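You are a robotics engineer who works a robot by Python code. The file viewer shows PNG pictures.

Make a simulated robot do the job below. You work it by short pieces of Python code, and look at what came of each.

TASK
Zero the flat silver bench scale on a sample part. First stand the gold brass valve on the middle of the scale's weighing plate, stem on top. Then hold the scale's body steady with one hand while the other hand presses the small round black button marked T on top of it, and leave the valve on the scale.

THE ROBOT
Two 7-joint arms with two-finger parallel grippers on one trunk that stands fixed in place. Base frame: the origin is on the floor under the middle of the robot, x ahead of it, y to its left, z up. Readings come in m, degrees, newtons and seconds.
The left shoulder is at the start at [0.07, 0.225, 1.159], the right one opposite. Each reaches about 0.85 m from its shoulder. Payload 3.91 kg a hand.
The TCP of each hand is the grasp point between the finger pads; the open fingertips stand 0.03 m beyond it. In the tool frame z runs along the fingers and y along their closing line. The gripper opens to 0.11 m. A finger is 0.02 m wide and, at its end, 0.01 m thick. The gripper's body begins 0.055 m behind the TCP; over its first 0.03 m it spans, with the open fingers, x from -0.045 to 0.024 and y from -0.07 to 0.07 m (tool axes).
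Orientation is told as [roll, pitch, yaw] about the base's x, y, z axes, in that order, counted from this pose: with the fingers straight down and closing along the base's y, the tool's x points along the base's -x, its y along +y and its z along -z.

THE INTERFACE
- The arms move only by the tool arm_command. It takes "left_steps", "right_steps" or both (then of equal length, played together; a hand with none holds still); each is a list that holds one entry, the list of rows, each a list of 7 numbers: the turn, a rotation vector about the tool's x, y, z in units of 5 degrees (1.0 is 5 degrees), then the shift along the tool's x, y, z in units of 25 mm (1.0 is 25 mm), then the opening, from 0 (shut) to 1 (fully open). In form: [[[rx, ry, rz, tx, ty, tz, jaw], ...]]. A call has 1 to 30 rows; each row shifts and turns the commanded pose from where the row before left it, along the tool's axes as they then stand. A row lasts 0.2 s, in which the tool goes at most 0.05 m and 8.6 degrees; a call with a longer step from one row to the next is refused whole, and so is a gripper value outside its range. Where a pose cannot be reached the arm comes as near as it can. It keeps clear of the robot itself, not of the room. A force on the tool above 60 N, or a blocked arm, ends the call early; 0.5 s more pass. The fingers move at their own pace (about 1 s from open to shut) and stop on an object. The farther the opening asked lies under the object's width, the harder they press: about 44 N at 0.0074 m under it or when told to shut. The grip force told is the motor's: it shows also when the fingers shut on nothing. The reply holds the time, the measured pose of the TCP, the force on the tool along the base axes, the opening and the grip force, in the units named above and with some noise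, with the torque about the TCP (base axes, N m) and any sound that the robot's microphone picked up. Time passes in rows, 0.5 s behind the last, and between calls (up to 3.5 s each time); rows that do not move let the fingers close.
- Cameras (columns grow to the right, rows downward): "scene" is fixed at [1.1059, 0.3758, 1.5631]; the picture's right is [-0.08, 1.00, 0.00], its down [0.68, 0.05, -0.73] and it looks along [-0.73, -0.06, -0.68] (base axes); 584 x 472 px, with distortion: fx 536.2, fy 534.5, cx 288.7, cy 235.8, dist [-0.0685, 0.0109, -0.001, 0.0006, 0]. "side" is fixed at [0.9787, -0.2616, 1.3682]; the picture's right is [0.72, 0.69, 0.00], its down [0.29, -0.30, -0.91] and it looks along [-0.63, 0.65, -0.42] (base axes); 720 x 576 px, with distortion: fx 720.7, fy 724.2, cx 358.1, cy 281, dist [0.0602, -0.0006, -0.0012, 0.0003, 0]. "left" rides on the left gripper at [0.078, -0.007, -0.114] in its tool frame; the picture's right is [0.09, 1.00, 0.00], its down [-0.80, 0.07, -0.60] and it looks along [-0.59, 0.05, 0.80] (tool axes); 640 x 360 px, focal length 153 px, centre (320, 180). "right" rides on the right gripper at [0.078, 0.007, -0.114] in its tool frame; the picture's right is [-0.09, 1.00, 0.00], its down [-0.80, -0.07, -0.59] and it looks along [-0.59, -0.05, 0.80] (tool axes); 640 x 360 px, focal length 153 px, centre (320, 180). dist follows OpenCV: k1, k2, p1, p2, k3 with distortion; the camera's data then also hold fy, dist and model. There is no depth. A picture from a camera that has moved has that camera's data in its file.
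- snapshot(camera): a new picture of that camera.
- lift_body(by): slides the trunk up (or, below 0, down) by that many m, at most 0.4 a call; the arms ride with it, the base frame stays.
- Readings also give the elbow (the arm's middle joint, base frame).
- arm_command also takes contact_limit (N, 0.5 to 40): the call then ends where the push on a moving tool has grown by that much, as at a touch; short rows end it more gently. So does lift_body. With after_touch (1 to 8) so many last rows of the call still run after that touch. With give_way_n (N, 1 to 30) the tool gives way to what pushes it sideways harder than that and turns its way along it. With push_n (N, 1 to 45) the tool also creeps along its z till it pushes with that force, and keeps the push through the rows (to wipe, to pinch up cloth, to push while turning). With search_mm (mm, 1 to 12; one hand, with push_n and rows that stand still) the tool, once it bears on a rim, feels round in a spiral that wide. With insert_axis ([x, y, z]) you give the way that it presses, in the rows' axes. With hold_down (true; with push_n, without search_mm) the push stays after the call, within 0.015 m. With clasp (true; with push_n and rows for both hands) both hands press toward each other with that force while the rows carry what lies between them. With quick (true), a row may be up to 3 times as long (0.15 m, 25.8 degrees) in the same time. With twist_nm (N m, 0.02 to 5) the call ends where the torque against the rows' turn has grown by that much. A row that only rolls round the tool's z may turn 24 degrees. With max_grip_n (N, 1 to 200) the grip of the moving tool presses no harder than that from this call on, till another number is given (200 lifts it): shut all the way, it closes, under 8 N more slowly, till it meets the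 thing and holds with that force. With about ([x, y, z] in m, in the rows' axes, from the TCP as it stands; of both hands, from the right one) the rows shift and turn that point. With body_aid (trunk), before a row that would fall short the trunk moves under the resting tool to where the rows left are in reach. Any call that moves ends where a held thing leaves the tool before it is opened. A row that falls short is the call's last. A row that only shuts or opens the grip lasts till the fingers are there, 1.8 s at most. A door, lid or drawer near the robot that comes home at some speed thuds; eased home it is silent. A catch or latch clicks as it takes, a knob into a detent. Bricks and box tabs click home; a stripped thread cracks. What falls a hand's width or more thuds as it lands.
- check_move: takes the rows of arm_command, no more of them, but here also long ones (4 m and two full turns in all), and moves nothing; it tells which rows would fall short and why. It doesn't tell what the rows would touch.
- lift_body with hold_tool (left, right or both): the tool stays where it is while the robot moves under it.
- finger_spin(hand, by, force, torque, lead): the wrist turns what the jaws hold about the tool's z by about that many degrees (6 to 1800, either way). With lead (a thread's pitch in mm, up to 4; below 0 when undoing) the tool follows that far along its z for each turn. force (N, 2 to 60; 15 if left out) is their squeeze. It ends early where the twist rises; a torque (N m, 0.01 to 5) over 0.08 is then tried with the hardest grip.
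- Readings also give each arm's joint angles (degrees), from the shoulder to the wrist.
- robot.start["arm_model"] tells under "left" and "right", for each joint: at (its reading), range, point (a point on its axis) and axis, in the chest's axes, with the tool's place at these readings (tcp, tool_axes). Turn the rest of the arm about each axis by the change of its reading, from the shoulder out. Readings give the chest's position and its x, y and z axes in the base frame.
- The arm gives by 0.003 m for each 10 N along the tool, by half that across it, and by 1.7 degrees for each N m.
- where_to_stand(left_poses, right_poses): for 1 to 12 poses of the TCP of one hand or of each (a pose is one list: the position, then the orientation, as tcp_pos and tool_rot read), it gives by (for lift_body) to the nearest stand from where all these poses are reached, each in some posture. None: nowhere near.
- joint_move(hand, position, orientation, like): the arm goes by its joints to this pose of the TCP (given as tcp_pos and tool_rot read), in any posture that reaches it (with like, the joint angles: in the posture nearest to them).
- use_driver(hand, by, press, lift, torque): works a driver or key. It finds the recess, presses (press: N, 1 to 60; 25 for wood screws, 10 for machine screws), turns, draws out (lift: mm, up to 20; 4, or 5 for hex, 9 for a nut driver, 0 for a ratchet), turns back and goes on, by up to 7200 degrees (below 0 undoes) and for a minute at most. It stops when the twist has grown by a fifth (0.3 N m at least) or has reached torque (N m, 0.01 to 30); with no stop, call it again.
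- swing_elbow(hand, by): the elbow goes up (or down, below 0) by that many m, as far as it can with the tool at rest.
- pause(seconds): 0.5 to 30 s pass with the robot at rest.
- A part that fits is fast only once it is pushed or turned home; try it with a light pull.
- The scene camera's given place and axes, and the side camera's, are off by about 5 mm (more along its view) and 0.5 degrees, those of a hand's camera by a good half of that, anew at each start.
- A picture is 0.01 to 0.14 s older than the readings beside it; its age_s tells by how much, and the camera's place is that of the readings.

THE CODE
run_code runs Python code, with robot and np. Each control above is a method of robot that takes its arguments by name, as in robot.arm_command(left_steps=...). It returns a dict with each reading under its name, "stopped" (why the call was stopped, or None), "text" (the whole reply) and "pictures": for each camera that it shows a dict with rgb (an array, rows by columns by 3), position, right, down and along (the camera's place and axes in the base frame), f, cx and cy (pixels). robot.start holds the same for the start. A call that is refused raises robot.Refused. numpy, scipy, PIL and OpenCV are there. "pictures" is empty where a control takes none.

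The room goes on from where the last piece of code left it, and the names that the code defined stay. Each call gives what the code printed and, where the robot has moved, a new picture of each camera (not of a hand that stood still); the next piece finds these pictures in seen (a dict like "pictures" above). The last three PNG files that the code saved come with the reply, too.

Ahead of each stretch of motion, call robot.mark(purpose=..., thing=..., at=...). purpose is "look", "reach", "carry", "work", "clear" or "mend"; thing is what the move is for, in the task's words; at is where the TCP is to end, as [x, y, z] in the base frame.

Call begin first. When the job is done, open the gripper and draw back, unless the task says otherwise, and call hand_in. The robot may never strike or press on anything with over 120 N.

Request:
begin()

```text
The code runs in /workdir/runs/start0.
clock: 0.0
left_tcp_pos: [0.3093, 0.373, 1.1407]
left_tool_rot: [0.0, 0.1, 0.0]
left_contact_force: [-0.1, -0.2, -0.6]
left_wrist_torque: [0.0, -0.01, 0.0]
left_finger_gap: 0.1099
left_finger_force: 0.1
left_joint angles: [20.2, 139.9, 3.0, 123.1, -82.5, 53.7, 118.8]
left_elbow: [0.0089, 0.4174, 1.3816]
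right_tcp_pos: [0.3736, 0.0497, 1.1812]
right_tool_rot: [0.1, 0.1, 0.0]
right_contact_force: [-0.3, 0.4, 0.1]
right_wrist_torque: [-0.01, 0.0, 0.01]
right_finger_gap: 0.1098
right_finger_force: 0.1
right_joint angles: [147.8, 2.9, -102.4, 89.0, -83.7, 57.8, 172.7]
right_elbow: [0.2334, -0.2195, 1.4095]
trunk travel left (down, up): [-0.654, 0.286]
chest position: [0.0033, 0.0027, 1.1598]
chest axes: [[1.0, 0.0, -0.0026], [0.0, 1.0, -0.0017], [0.0026, 0.0017, 1.0]]
at 0 s; pictures: scene, right, left, side
```

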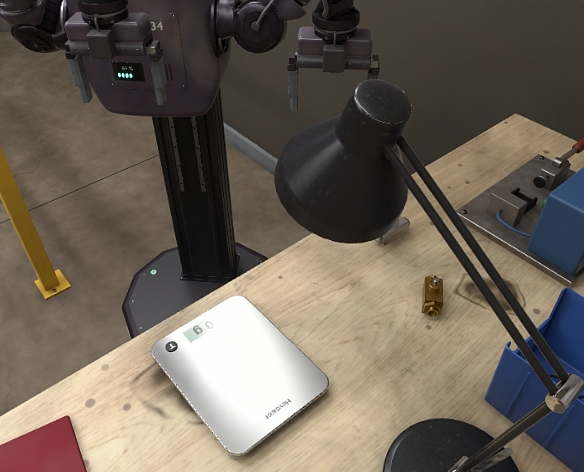

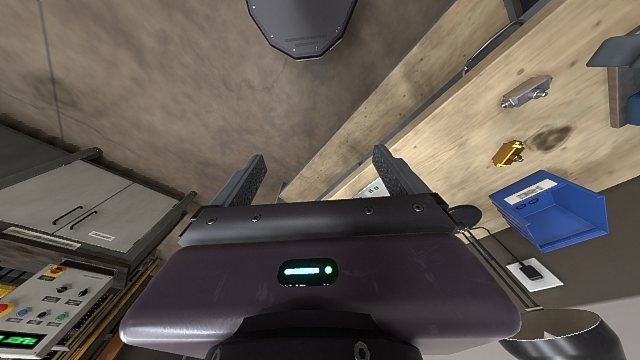

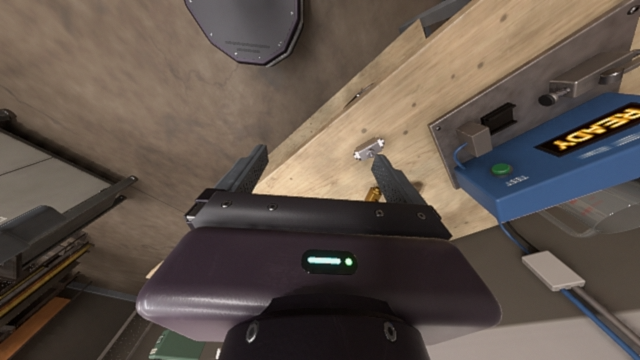

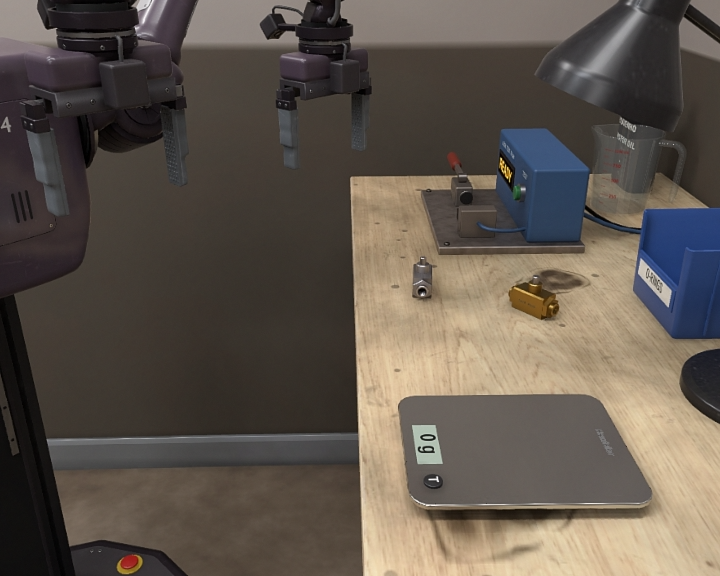

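```python
import cv2, json
from PIL import Image
S=robot.start
print(S.keys())
for k,p in S['pictures'].items():
    print(k,{a:(b if a!='rgb' else b.shape) for a,b in p.items()})
print(S['arm_model'])
def crop(p,box,sc,name):
    im=Image.fromarray(p['rgb'].astype(np.uint8)).crop(box)
    im=im.resize((int(im.width*sc),int(im.height*sc)),Image.BICUBIC); im.save(name)
P=S['pictures']
crop(P['side'],(380,370,680,550),4,'a.png')
crop(P['scene'],(135,280,345,470),5,'b.png')
crop(P['side'],(490,255,590,335),10,'c.png')
```

```text
dict_keys(['stopped', 'text', 'clock', 'left_tcp_pos', 'left_tool_rot', 'left_contact_force', 'left_wrist_torque', 'left_finger_gap', 'left_finger_force', 'left_joint angles', 'left_elbow', 'right_tcp_pos', 'right_tool_rot', 'right_contact_force', 'right_wrist_torque', 'right_finger_gap', 'right_finger_force', 'right_joint angles', 'right_elbow', 'trunk travel left (down, up)', 'chest position', 'chest axes', 'pictures', 'arm_model'])
scene {'position': array([1.1059, 0.3758, 1.5631]), 'right': array([-0.0753,  0.9972,  0.    ]), 'down': array([ 0.6765,  0.0511, -0.7347]), 'along': array([-0.7326, -0.0553, -0.6784]), 'f': 536.2, 'cx': 288.7, 'cy': 235.8, 'fy': 534.5, 'dist': array([-0.0685,  0.0109, -0.001 ,  0.0006,  0.    ]), 'model': 'radial', 'age_s': 0.022, 'rgb': (472, 584, 3)}
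right {'position': array([0.2956, 0.0569, 1.2952]), 'right': array([ 0.0883,  0.9961, -0.0015]), 'down': array([ 0.8018, -0.0702,  0.5936]), 'along': array([ 0.5911, -0.0536, -0.8048]), 'f': 152.6, 'cx': 320.0, 'cy': 180.0, 'age_s': 0.019, 'rgb': (360, 640, 3)}
left {'position': array([0.2333, 0.3669, 1.2542]), 'right': array([-0.0879,  0.9961, -0.001 ]), 'down': array([0.802 , 0.0713, 0.593 ]), 'along': array([ 0.5908,  0.0512, -0.8052]), 'f': 152.6, 'cx': 320.0, 'cy': 180.0, 'age_s': 0.035, 'rgb': (360, 640, 3)}
side {'position': array([ 0.9787, -0.2616,  1.3682]), 'right': array([0.7225, 0.6914, 0.    ]), 'down': array([ 0.2919, -0.305 , -0.9065]), 'along': array([-0.6268,  0.6549, -0.4222]), 'f': 720.7, 'cx': 358.1, 'cy': 281.0, 'fy': 724.2, 'dist': array([ 0.0602, -0.0006, -0.0012,  0.0003,  0.    ]), 'model': 'radial', 'age_s': 0.025, 'rgb': (576, 720, 3)}
{'left': {'at': [20.16, 139.89, 3.0, 123.06, -82.45, 53.69, 118.82], 'range': [[-66.0, 170.0], [-23.0, 147.0], [-147.0, 147.0], [2.0, 144.0], [-84.0, 84.0], [-115.0, 115.0], [-172.0, 172.0]], 'point': [[0.067, 0.153, 0.0006], [0.067, 0.223, 0.0008], [0.0431, 0.2808, 0.0654], [0.0059, 0.4151, 0.2238], [0.2737, 0.3157, 0.2186], [0.303, 0.3688, 0.1745], [0.3033, 0.3689, 0.1195]], 'axis': [[0.0, -1.0, -0.0017], [0.9379, -0.0006, 0.347], [0.2654, -0.643, -0.7184], [0.2724, 0.7648, -0.5839], [-0.2821, -0.5167, -0.8084], [-0.8761, 0.482, -0.0023], [-0.0041, -0.0026, 1.0]], 'slides': [False, False, False, False, False, False, False], 'tcp': [0.3038, 0.3693, -0.0155], 'tool_axes': [[-1.0, -0.0001, -0.0041], [-0.0001, 1.0, 0.0026], [0.0041, 0.0026, -1.0]]}, 'right': {'at': [147.84, 2.91, -102.41, 88.98, -83.69, 57.75, 172.75], 'range': [[-66.0, 170.0], [-23.0, 147.0], [-147.0, 147.0], [2.0, 144.0], [-84.0, 84.0], [-115.0,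 115.0], [-172.0, 172.0]], 'point': [[0.067, -0.157, 0.0001], [0.067, -0.227, 0.0], [0.1147, -0.2317, 0.0762], [0.23, -0.2232, 0.2526], [0.3026, 0.0531, 0.2538], [0.3657, 0.0452, 0.2141], [0.366, 0.0454, 0.1591]], 'axis': [[0.0, -1.0, -0.0017], [0.8479, 0.0009, -0.5301], [0.5294, -0.0522, 0.8467], [-0.8223, 0.2137, 0.5274], [0.5257, -0.0695, 0.8478], [0.1261, 0.992, 0.0032], [0.0043, 0.0026, -1.0]], 'slides': [False, False, False, False, False, False, False], 'tcp': [0.3666, 0.0457, 0.0241], 'tool_axes': [[-1.0, -0.0001, -0.0043], [-0.0001, 1.0, 0.0026], [0.0043, 0.0026, -1.0]]}}
at 0 s; pictures: a.png, b.png, c.png
```

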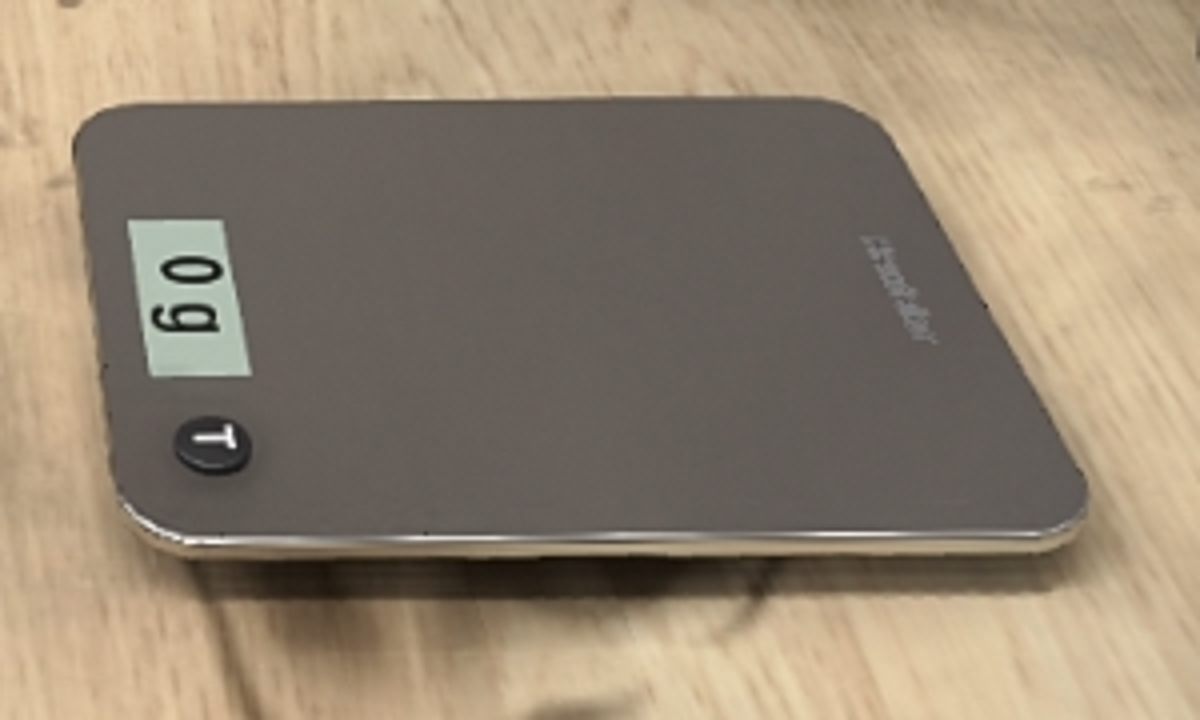

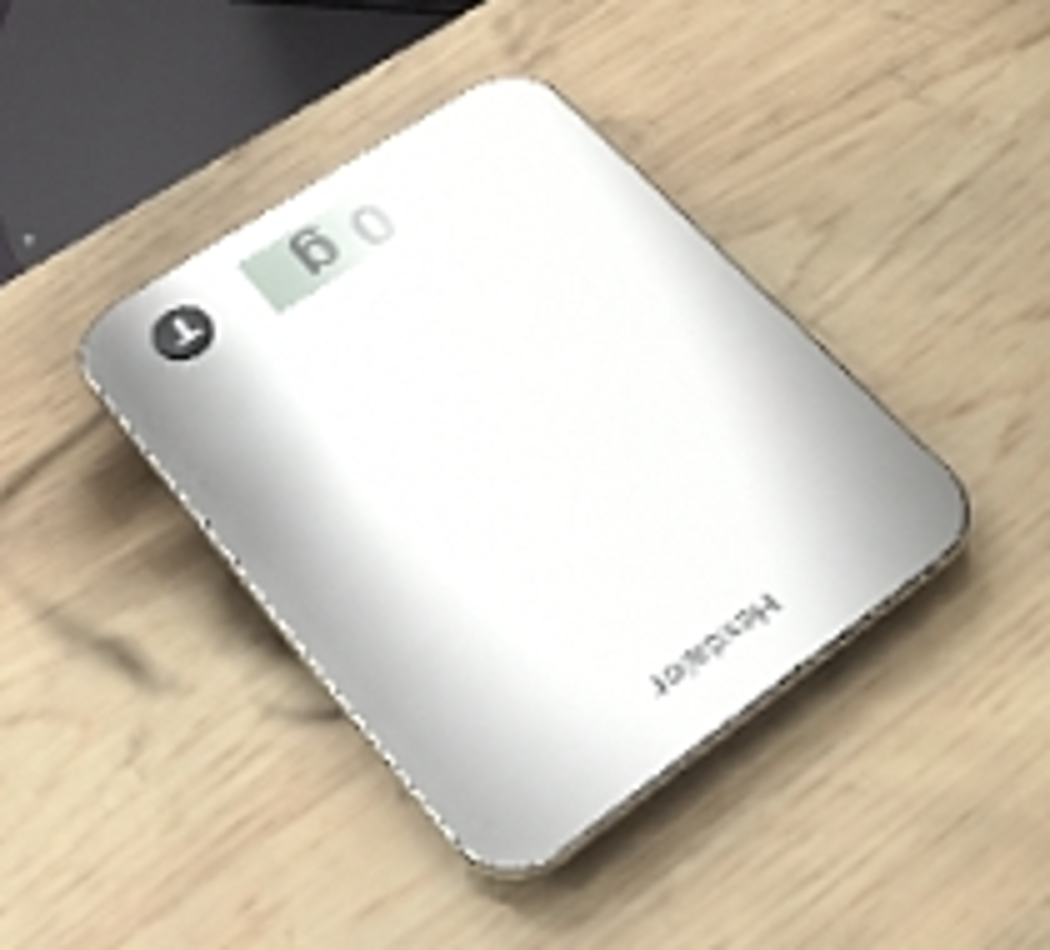

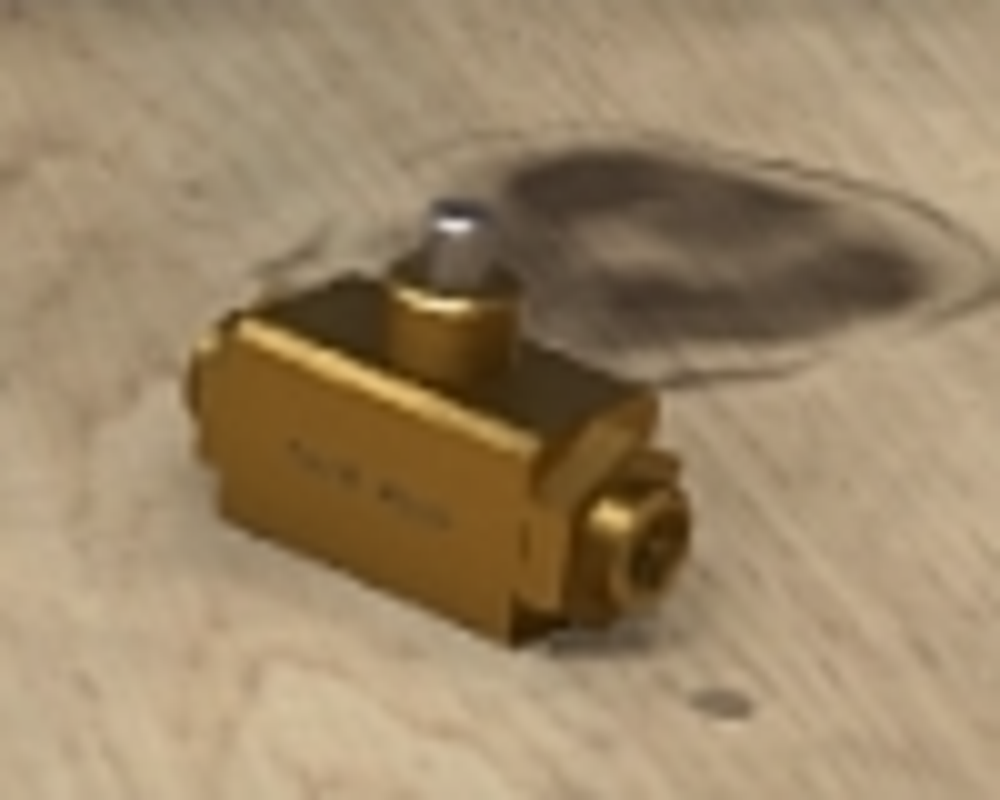

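```python
def K(p): return np.array([[p['f'],0,p['cx']],[0,p.get('fy',p['f']),p['cy']],[0,0,1.]])
def D(p): return np.array(p.get('dist',np.zeros(5)),float)
def Rm(p): return np.array([p['right'],p['down'],p['along']],float)
def ray(p,uv):
    n=cv2.undistortPoints(np.array([[uv]],float),K(p),D(p))[0,0]
    d=Rm(p).T@np.array([n[0],n[1],1]); return np.array(p['position'],float),d/np.linalg.norm(d)
def proj(p,X):
    X=np.atleast_2d(np.array(X,float)); c=(X-np.array(p['position']))@Rm(p).T
    return cv2.projectPoints(c,np.zeros(3),np.zeros(3),K(p),D(p))[0][:,0]
def tri(*obs):
    A=np.zeros((3,3));b=np.zeros(3);rs=[]
    for p,uv in obs:
        o,d=ray(p,uv);M=np.eye(3)-np.outer(d,d);A+=M;b+=M@o;rs.append((o,M))
    X=np.linalg.solve(A,b); return X,[round(float(np.linalg.norm(M@(X-o))),4) for o,M in rs]
def onz(p,uv,z):
    o,d=ray(p,uv); return o+d*(z-o[2])/d[2]
def un(box,sc,uv): return (box[0]+(uv[0]+.5)/sc-.5, box[1]+(uv[1]+.5)/sc-.5)
np.set_printoptions(precision=4,suppress=True)
sd=lambda uv:(P['side'],un((380,370),4,uv)); sn=lambda uv:(P['scene'],un((135,280),5,uv))
print('T',tri(sd((213,440)),sn((183,330))))
print('0',tri(sd((191,270)),sn((372,226))))
print('g',tri(sd((188,318)),sn((314,253))))
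print('logo',tri(sd((899,290)),sn((716,643))))
crop(P['scene'],(400,260,470,330),12,'a.png')
crop(P['right'],(470,60,590,190),8,'b.png')
crop(P['left'],(330,120,440,220),9,'c.png')
```

```text
T (array([0.6603, 0.1705, 0.9187]), [0.0011, 0.0011])
0 (array([0.6161, 0.2182, 0.9169]), [0.0006, 0.0006])
g (array([0.6276, 0.2027, 0.917 ]), [0.0006, 0.0006])
logo (array([0.7474, 0.3342, 0.9176]), [0.001, 0.001])
at 0 s; pictures: a.png, b.png, c.png
```

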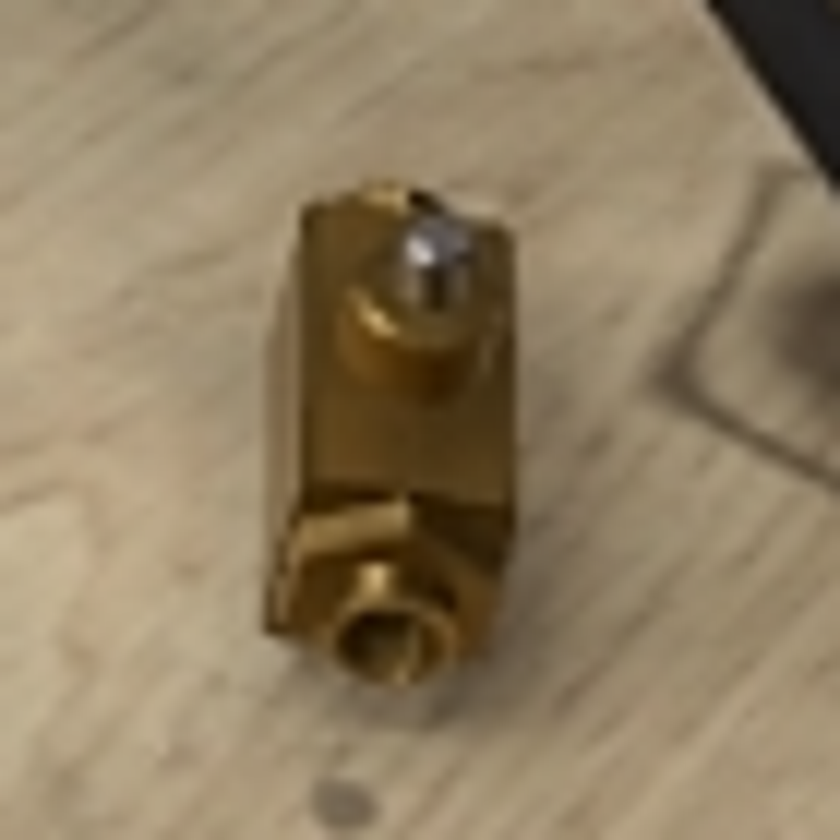

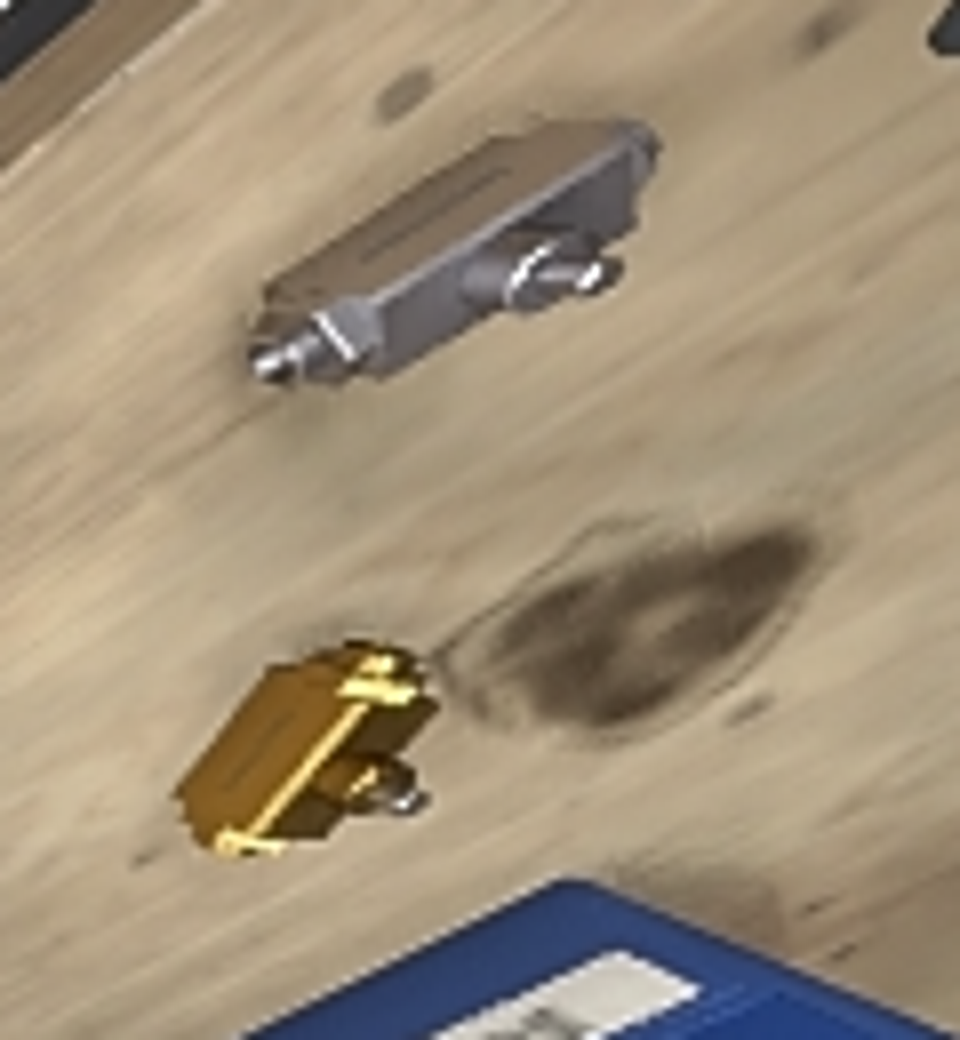

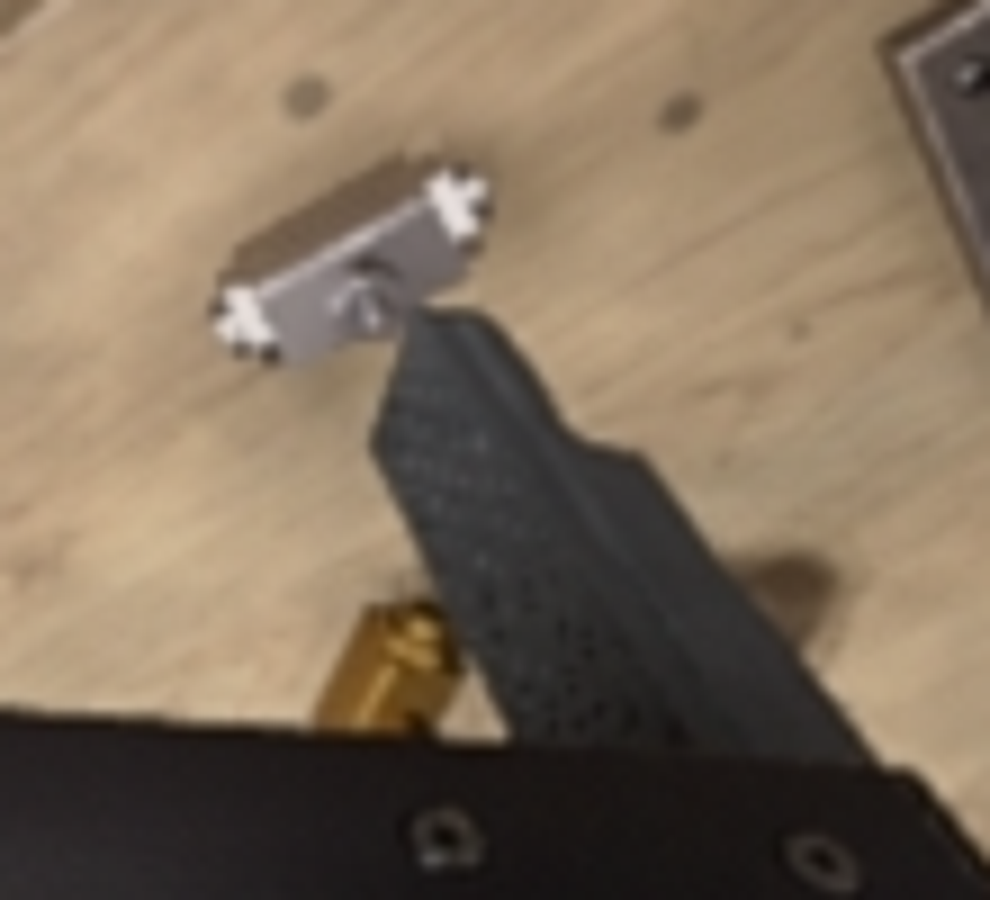

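```python
vs=lambda uv:(P['side'],un((490,255),10,uv)); vn=lambda uv:(P['scene'],un((400,260),12,uv)); vr=lambda uv:(P['right'],un((470,60),8,uv)); vl=lambda uv:(P['left'],un((330,120),9,uv))
print('stem',tri(vs((462,210)),vn((438,240))), tri(vs((462,210)),vn((438,240)),vr((413,800))))
print('spot',tri(vs((721,703)),vn((345,803))), tri(vs((721,703)),vn((345,803)),vr((146,858))))
print('port',tri(vs((660,548)),vn((385,645))))
print('top -y,-x',tri(vs((240,322)),vn((300,205))))
print('top -y,+x',tri(vs((532,447)),vn((303,492))))
print('top +y,+x',tri(vs((655,392)),vn((515,508))))
print('top +y,-x',tri(vs((362,272)),vn((513,228))))
print('bot -y,+x',tri(vs((512,645)),vn((264,632))))
for uv in [(130,104),(820,97),(885,130),(1085,480),(1030,538),(190,542),(112,480),(73,155)]:
    print('side',uv,onz(*sd(uv),0.917))
for uv in [(110,305),(480,80),(550,88),(960,482),(950,552),(555,858),(465,850),(85,375)]:
    print('scene',uv,onz(*sn(uv),0.917))
crop(P['scene'],(250,60,584,472),2.5,'a.png')
crop(P['side'],(480,0,720,440),2.5,'b.png')
crop(P['right'],(440,150,640,360),5,'c.png')
```

```text
stem (array([0.5303, 0.5607, 0.9546]), [0.0008, 0.0008]) (array([0.5303, 0.5589, 0.9518]), [0.0038, 0.0025, 0.006])
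spot (array([0.5808, 0.5528, 0.9005]), [0.0003, 0.0003]) (array([0.5824, 0.5494, 0.8995]), [0.0028, 0.0036, 0.0061])
port (array([0.5677, 0.5563, 0.9177]), [0.0007, 0.0007])
top -y,-x (array([0.5045, 0.5495, 0.9329]), [0.0009, 0.0009])
top -y,+x (array([0.5537, 0.5448, 0.9317]), [0.0013, 0.0013])
top +y,+x (array([0.5561, 0.5716, 0.932 ]), [0.0004, 0.0004])
top +y,-x (array([0.5062, 0.5779, 0.9318]), [0.0005, 0.0005])
bot -y,+x (array([0.5537, 0.5448, 0.9021]), [0.0006, 0.0006])
side (130, 104) [0.5585 0.2638 0.917 ]
side (820, 97) [0.6931 0.3987 0.917 ]
side (885, 130) [0.7133 0.3964 0.917 ]
side (1085, 480) [0.8099 0.2992 0.917 ]
side (1030, 538) [0.8092 0.2725 0.917 ]
side (190, 542) [0.6775 0.1417 0.917 ]
side (112, 480) [0.6522 0.1449 0.917 ]
side (73, 155) [0.563  0.2346 0.917 ]
scene (110, 305) [0.6508 0.1461 0.917 ]
scene (480, 80) [0.5551 0.2417 0.917 ]
scene (550, 88) [0.5567 0.2644 0.917 ]
scene (960, 482) [0.6915 0.3973 0.917 ]
scene (950, 552) [0.7138 0.3951 0.917 ]
scene (555, 858) [0.8085 0.2994 0.917 ]
scene (465, 850) [0.8083 0.2767 0.917 ]
scene (85, 375) [0.6757 0.1451 0.917 ]
at 0 s; pictures: a.png, b.png, c.png
```

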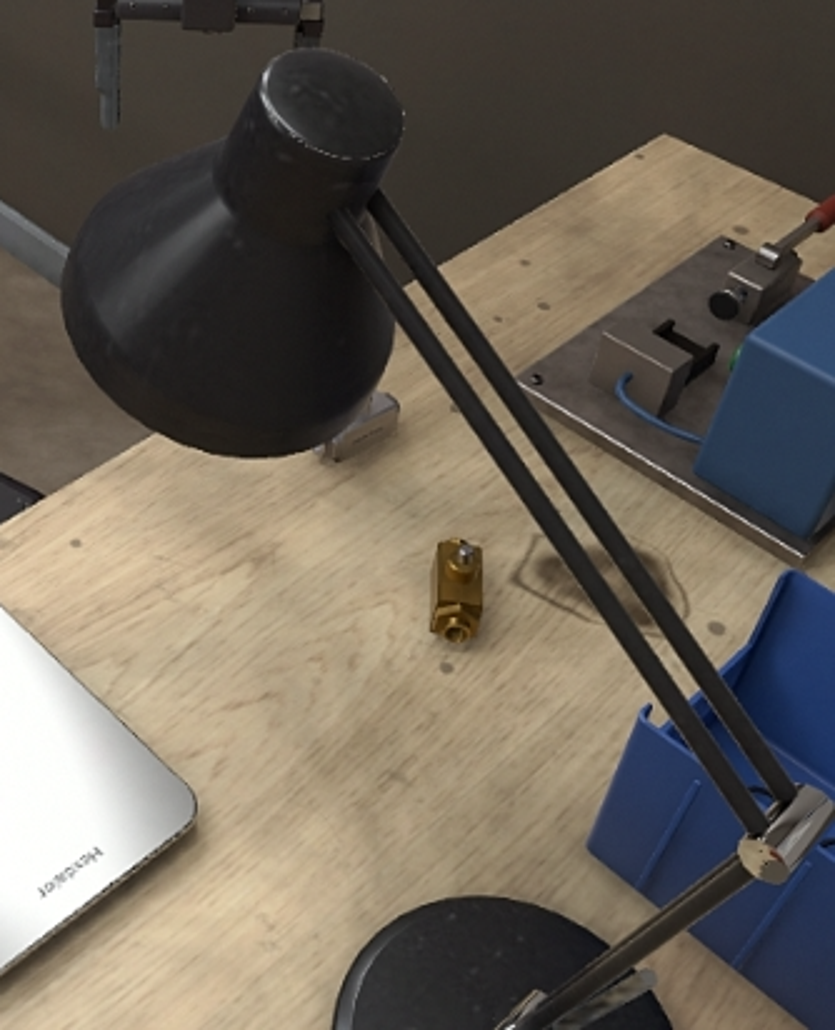

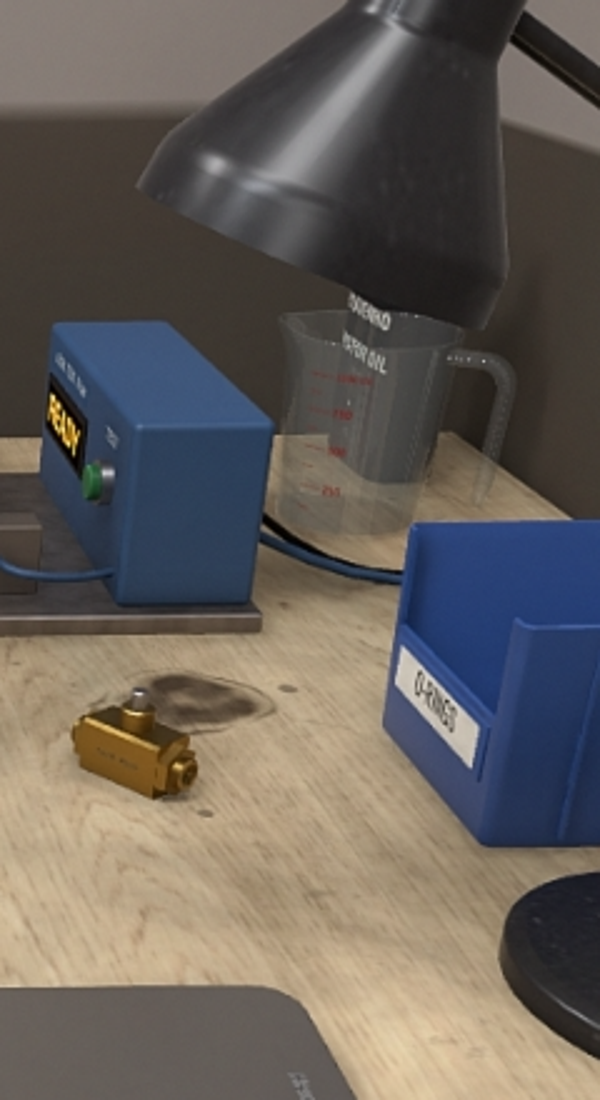

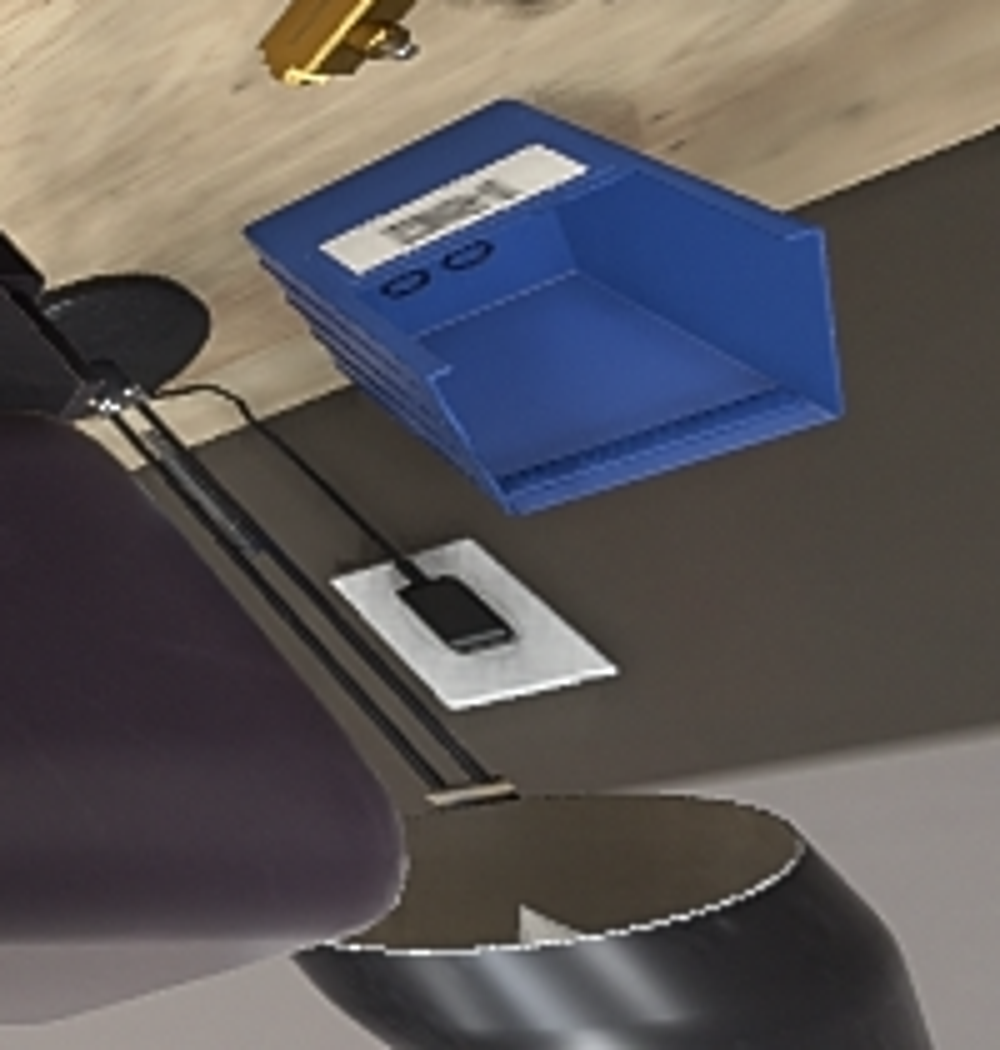

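```python
from scipy.optimize import least_squares
from scipy.spatial.transform import Rotation as R
obs=[]
for uv in [(137,186),(200,226),(300,274),(400,313),(484,328)]: obs.append((P['side'],un((480,0),2.5,uv)))
for uv in [(62,300),(80,360),(150,432),(250,457),(330,440),(378,385)]: obs.append((P['scene'],un((250,60),2.5,uv)))
for uv in [(340,945),(450,952),(600,935),(720,900),(803,845),(740,803),(600,795),(420,815)]: obs.append((P['right'],un((440,150),5,uv)))
def circ(x,n=360):
    c=x[:3];ax=np.array([x[3],x[4],1]);ax/=np.linalg.norm(ax);u=np.cross(ax,[0,1,0]);u/=np.linalg.norm(u);v=np.cross(ax,u)
    t=np.linspace(0,2*np.pi,n);return c+x[5]*(np.outer(np.cos(t),u)+np.outer(np.sin(t),v)),ax
def res(x):
    C,_=circ(x,1440);return [np.min(np.linalg.norm(proj(p,C)-np.array(uv),axis=1)) for p,uv in obs]
c0=tri((P['side'],(604,102)),(P['scene'],(340,190)));print(c0)
r=least_squares(res,[*c0[0],0.3,0.3,0.07],diff_step=1e-3);print(r.x,np.round(r.fun,1))
lampx=r.x; lampC,lampax=circ(r.x); print(lampax, lampC.min(0),lampC.max(0))
for s in [0.1,0.12,0.14,0.16,0.18]: print(s,lampx[:3]+lampax*s,proj(P['scene'],lampx[:3]+lampax*s),proj(P['side'],lampx[:3]+lampax*s))
print('lamp base',onz(P['scene'],(440,419),0.92),onz(P['scene'],(385,465),0.92),onz(P['side'],(681,380),0.91))
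print('bin',onz(P['scene'],(486,400),0.901),onz(P['side'],(634,291),0.901),onz(P['side'],(673,338),0.901))
print('edge',onz(P['side'],(362,570),0.901),onz(P['side'],(351,178),0.901),onz(P['scene'],(0,413),0.901))
print('silver valve',onz(P['side'],(422,285),0.917))
# top view
def topview(p,z,x0,x1,y0,y1,res=0.0005):
    xs=np.arange(x1,x0,-res);ys=np.arange(y1,y0,-res)
    G=np.array([[x,y,z] for x in xs for y in ys]);uv=proj(p,G).reshape(len(xs),len(ys),2).astype(np.float32)
    return cv2.remap(p['rgb'].astype(np.uint8),uv[...,0],uv[...,1],cv2.INTER_CUBIC)
a=topview(P['side'],0.917,0.53,0.84,0.12,0.43);b=topview(P['scene'],0.917,0.53,0.84,0.12,0.43)
Image.fromarray(np.hstack([a,b])).save('a.png')
crop(P['side'],(395,460,525,530),10,'b.png')
crop(P['scene'],(215,370,345,470),9,'c.png')
```

```text
(array([0.6702, 0.395 , 1.2296]), [0.0021, 0.0021])
[0.6685 0.3937 1.23   0.2589 0.2654 0.0676] [2.1 0.2 1.6 1.6 1.1 0.8 0.8 0.2 1.5 0.2 1.8 1.9 1.8 1.  0.4 2.6 1.5 0.8
 0.4]
[0.2427 0.2488 0.9376] [0.603  0.3283 1.2065] [0.7341 0.4592 1.2535]
0.1 [0.6928 0.4186 1.3237] [[373.8957 119.1116]] [[659.607   -7.0924]]
0.12 [0.6977 0.4236 1.3425] [[382.4461 102.7248]] [[672.0444 -31.2245]]
0.14 [0.7025 0.4286 1.3612] [[391.6143  85.1462]] [[684.8935 -56.1157]]
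0.16 [0.7074 0.4336 1.38  ] [[401.4642  66.2512]] [[698.1793 -81.8115]]
0.18 [0.7122 0.4385 1.3988] [[412.0683  45.8989]] [[ 711.9285 -108.3615]]
lamp base [0.7486 0.5463 0.92  ] [0.8151 0.4716 0.92  ] [0.7535 0.5117 0.91  ]
bin [0.7052 0.6189 0.901 ] [0.6041 0.7195 0.901 ] [0.7019 0.6195 0.901 ]
edge [0.6752 0.0601 0.901 ] [-0.0964  0.839   0.901 ] [ 0.7784 -0.045   0.901 ]
silver valve [0.386 0.493 0.917]
at 0 s; pictures: a.png, b.png, c.png
```

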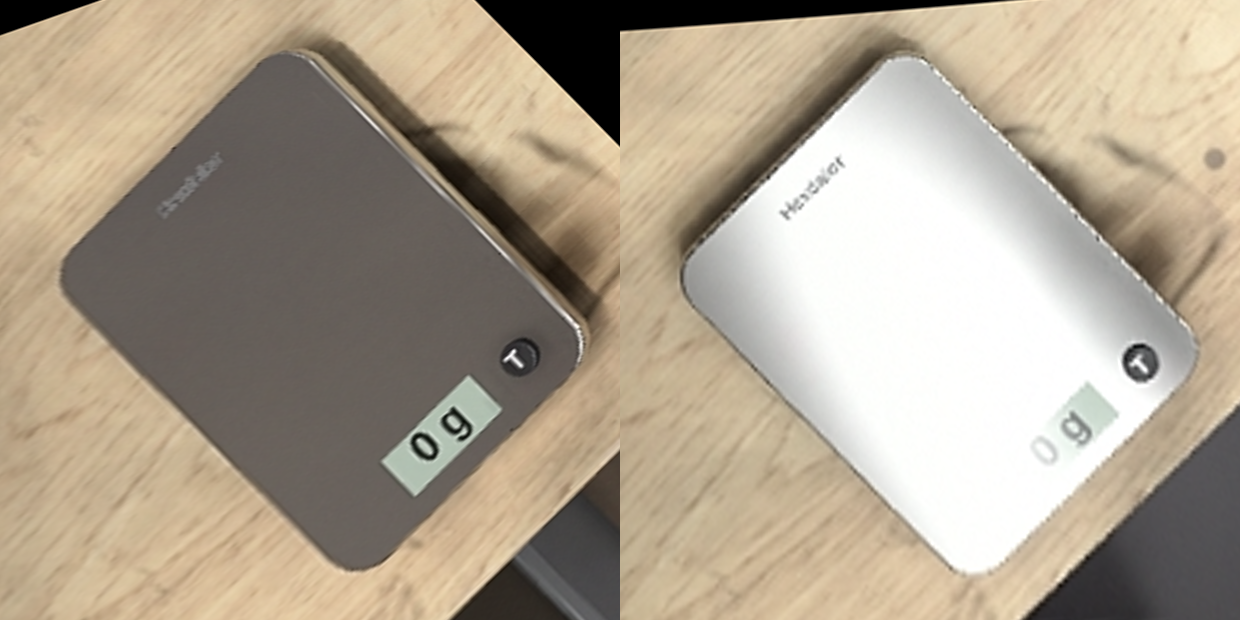

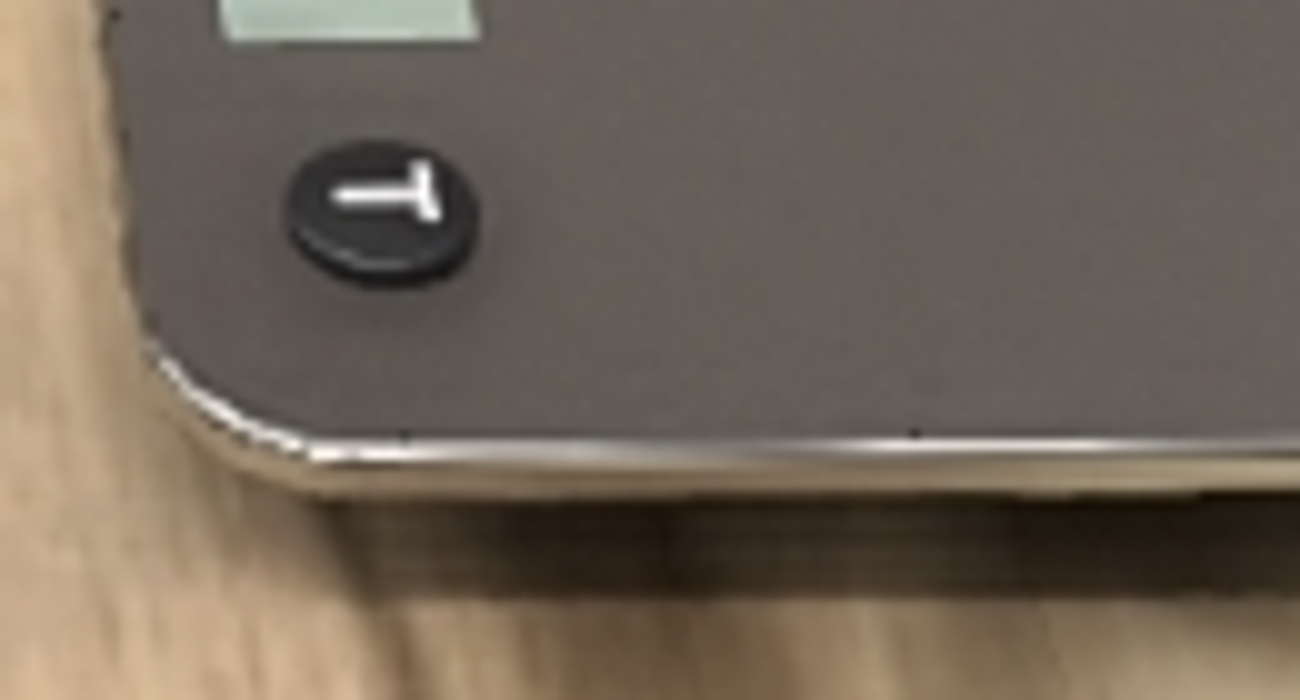

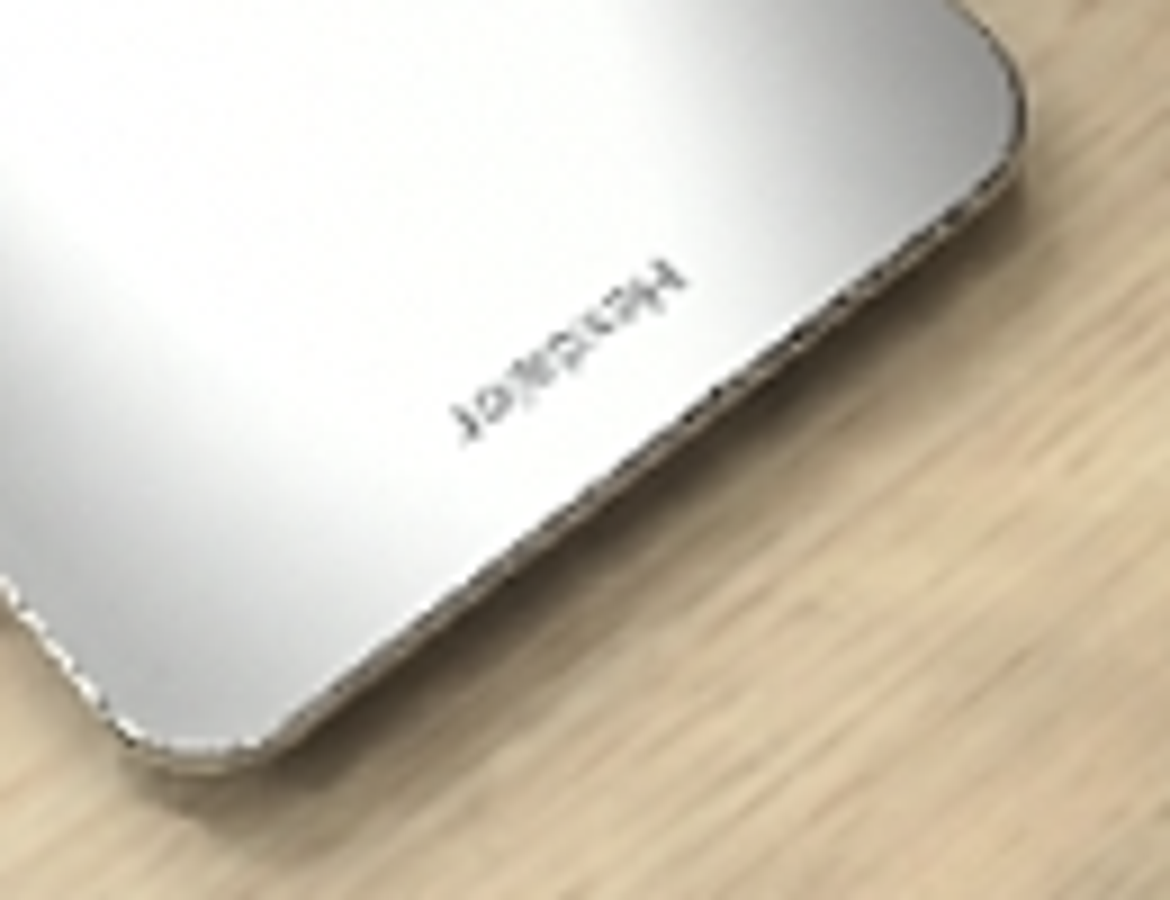

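```python
def avg(cam,n=8):
    ps=[robot.snapshot(camera=cam)['pictures'][cam] for _ in range(n)]
    p=dict(ps[-1]);p['rgb']=np.mean([q['rgb'].astype(float) for q in ps],0);return p
A=avg('side',10)
g=dict(A);g['rgb']=np.clip(255*(A['rgb']/150)**0.7,0,255)
crop(g,(395,485,665,545),5,'a.png')
crop(P['right'],(340,165,400,205),16,'b.png')
R0=np.diag([-1.,1,-1])
def ori(rpy): return R.from_euler('xyz',rpy,degrees=True).as_matrix()@R0
def rpy(M): return R.from_matrix(M@R0.T).as_euler('xyz',degrees=True)
print(ori([0,-30,0]))
for nm,kw in [('grasp',dict(left_poses=[[0.525,0.561,0.935,0,-25,-6]])),
  ('place',dict(left_poses=[[0.685,0.275,0.95,0,-25,-6]])),
  ('place v',dict(left_poses=[[0.685,0.275,0.95,0,0,-6]])),
  ('press0',dict(right_poses=[[0.66,0.17,0.949,0,0,35]])),
  ('press15',dict(right_poses=[[0.654,0.166,0.948,0,-15,35]])),
  ('press25',dict(right_poses=[[0.65,0.163,0.946,0,-25,35]])),
  ('press35',dict(right_poses=[[0.646,0.16,0.944,0,-35,35]])),
  ('press45',dict(right_poses=[[0.643,0.158,0.94,0,-45,35]]))]:
    print(nm,robot.where_to_stand(**kw)['text'])
```

```text
[[-0.866  0.     0.5  ]
 [ 0.     1.     0.   ]
 [-0.5    0.    -0.866]]
grasp by: 0.0
place by: 0.0
place v by: None
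press0 by: None
press15 by: None
press25 by: None
press35 by: 0.0
press45 by: -0.1
at 0 s; pictures: scene, side, a.png, b.png
```

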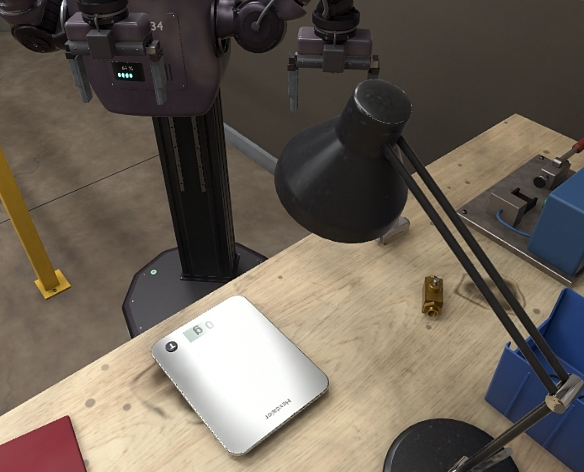

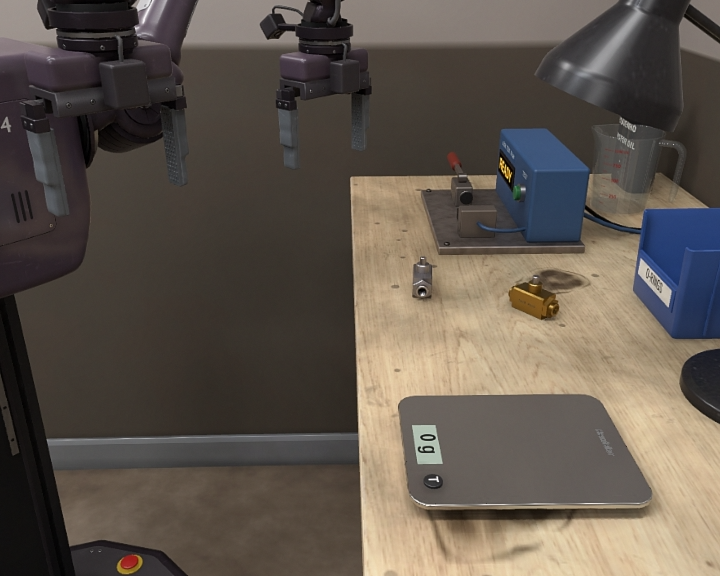

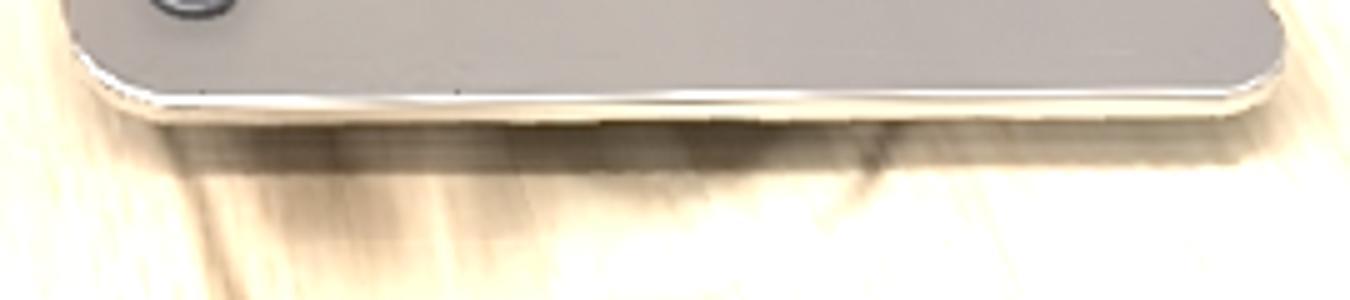

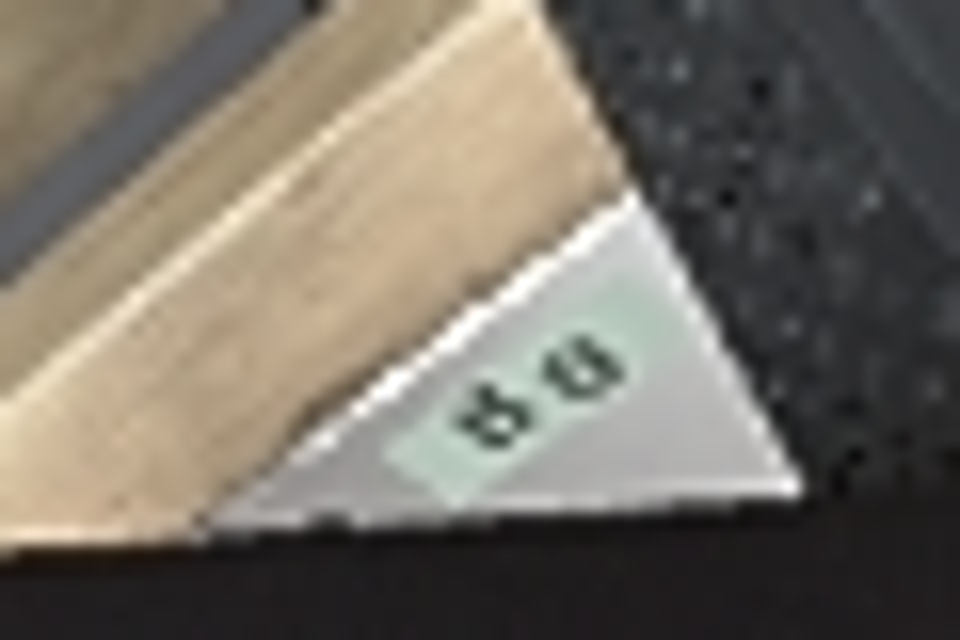

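```python
from scipy.spatial.transform import Slerp
from scipy.interpolate import CubicSpline
last=dict(S)
def pose(h,r=None):
    r=r or last; return np.array(r[h+'_tcp_pos'],float),ori(r[h+'_tool_rot'])
def rows_from(p0,M0,seq):
    rows=[];p,M=p0,M0
    for q,N,j in seq:
        rv=R.from_matrix(M.T@N).as_rotvec(degrees=True)/5;t=M.T@(q-p)/0.025
        rows.append([*map(float,rv),*map(float,t),float(j)]);p,M=q,N
    return rows
def ease(n): 
    t=np.arange(1,n+1)/n; return 0.5-0.5*np.cos(np.pi*t)
def bez(pts,s):
    pts=[np.array(a,float) for a in pts]
    while len(pts)>1: pts=[a*(1-s)+b*s for a,b in zip(pts[:-1],pts[1:])]
    return pts[0]
def path(p0,M0,ctrl,M1,j0,j1,n,rot_end=1.0):
    sl=Slerp([0,1],R.from_matrix([M0,M1]))
    return [(bez([p0]+list(ctrl),s),sl(min(1,s/rot_end)).as_matrix(),j0+(j1-j0)*min(1,s/rot_end)) for s in ease(n)]
def go(**kw):
    global last
    r=robot.arm_command(**kw);last=r;print(r['text']);return r
Mg=ori([0,-25,-6.3]); vc=np.array([0.5302,0.561,0.921])
pg=vc-Mg[:,2]*0.018; pre=pg-Mg[:,2]*0.06; print(pg,pre)
p0,M0=pose('left')
seq=path(p0,M0,[pre-Mg[:,2]*0.11,pre],Mg,1,0.62,14,0.9)
rw=rows_from(p0,M0,seq);print(np.abs(np.linalg.norm(np.array(rw)[:,3:6],axis=1)).max())
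full=seq+[(pg,Mg,0.62),(pg+[0,0,0.06],Mg,0.25),(np.array([0.68,0.275,1.0]),Mg,0.25),(np.array([0.68,0.275,0.953]),Mg,0.25)]
print(robot.check_move(left_steps=[rows_from(p0,M0,full)])['text'])
def draw_fingers(p,h,r,box,sc,name=None,extra=()):
    im=Image.fromarray(np.clip(p['rgb'],0,255).astype(np.uint8)).crop(box);im=np.array(im.resize((int(im.width*sc),int(im.height*sc)),Image.BICUBIC))
    q,M=pose(h,r);g=r[h+'_finger_gap']/2
    f=lambda X:tuple(np.round((proj(p,X)[0]+.5-np.array(box[:2]))*sc-.5).astype(int).tolist())
    for s in (-1,1):
        c=[q+M@np.array([x,s*(g+y),0.03]) for x,y in [(-.01,0),(.01,0),(.01,.01),(-.01,.01)]]
        for i in range(4): cv2.line(im,f(c[i]),f(c[(i+1)%4]),(255,0,0),1)
    for X in extra: cv2.circle(im,f(X),3,(0,255,0),-1)
    if name: Image.fromarray(im).save(name)
    return im
draw_fingers(P['side'],'left',S,(265,100,385,180),8,'a.png');
draw_fingers(P['side'],'right',S,(20,130,210,230),6,'b.png');
draw_fingers(P['scene'],'right',S,(60,60,190,120),8,'c.png');
```

```text
[0.5226 0.5618 0.9373] [0.4974 0.5646 0.9917]
1.537238779033565
every row is in reach
at 0 s; pictures: scene, side, a.png, b.png, c.png
```

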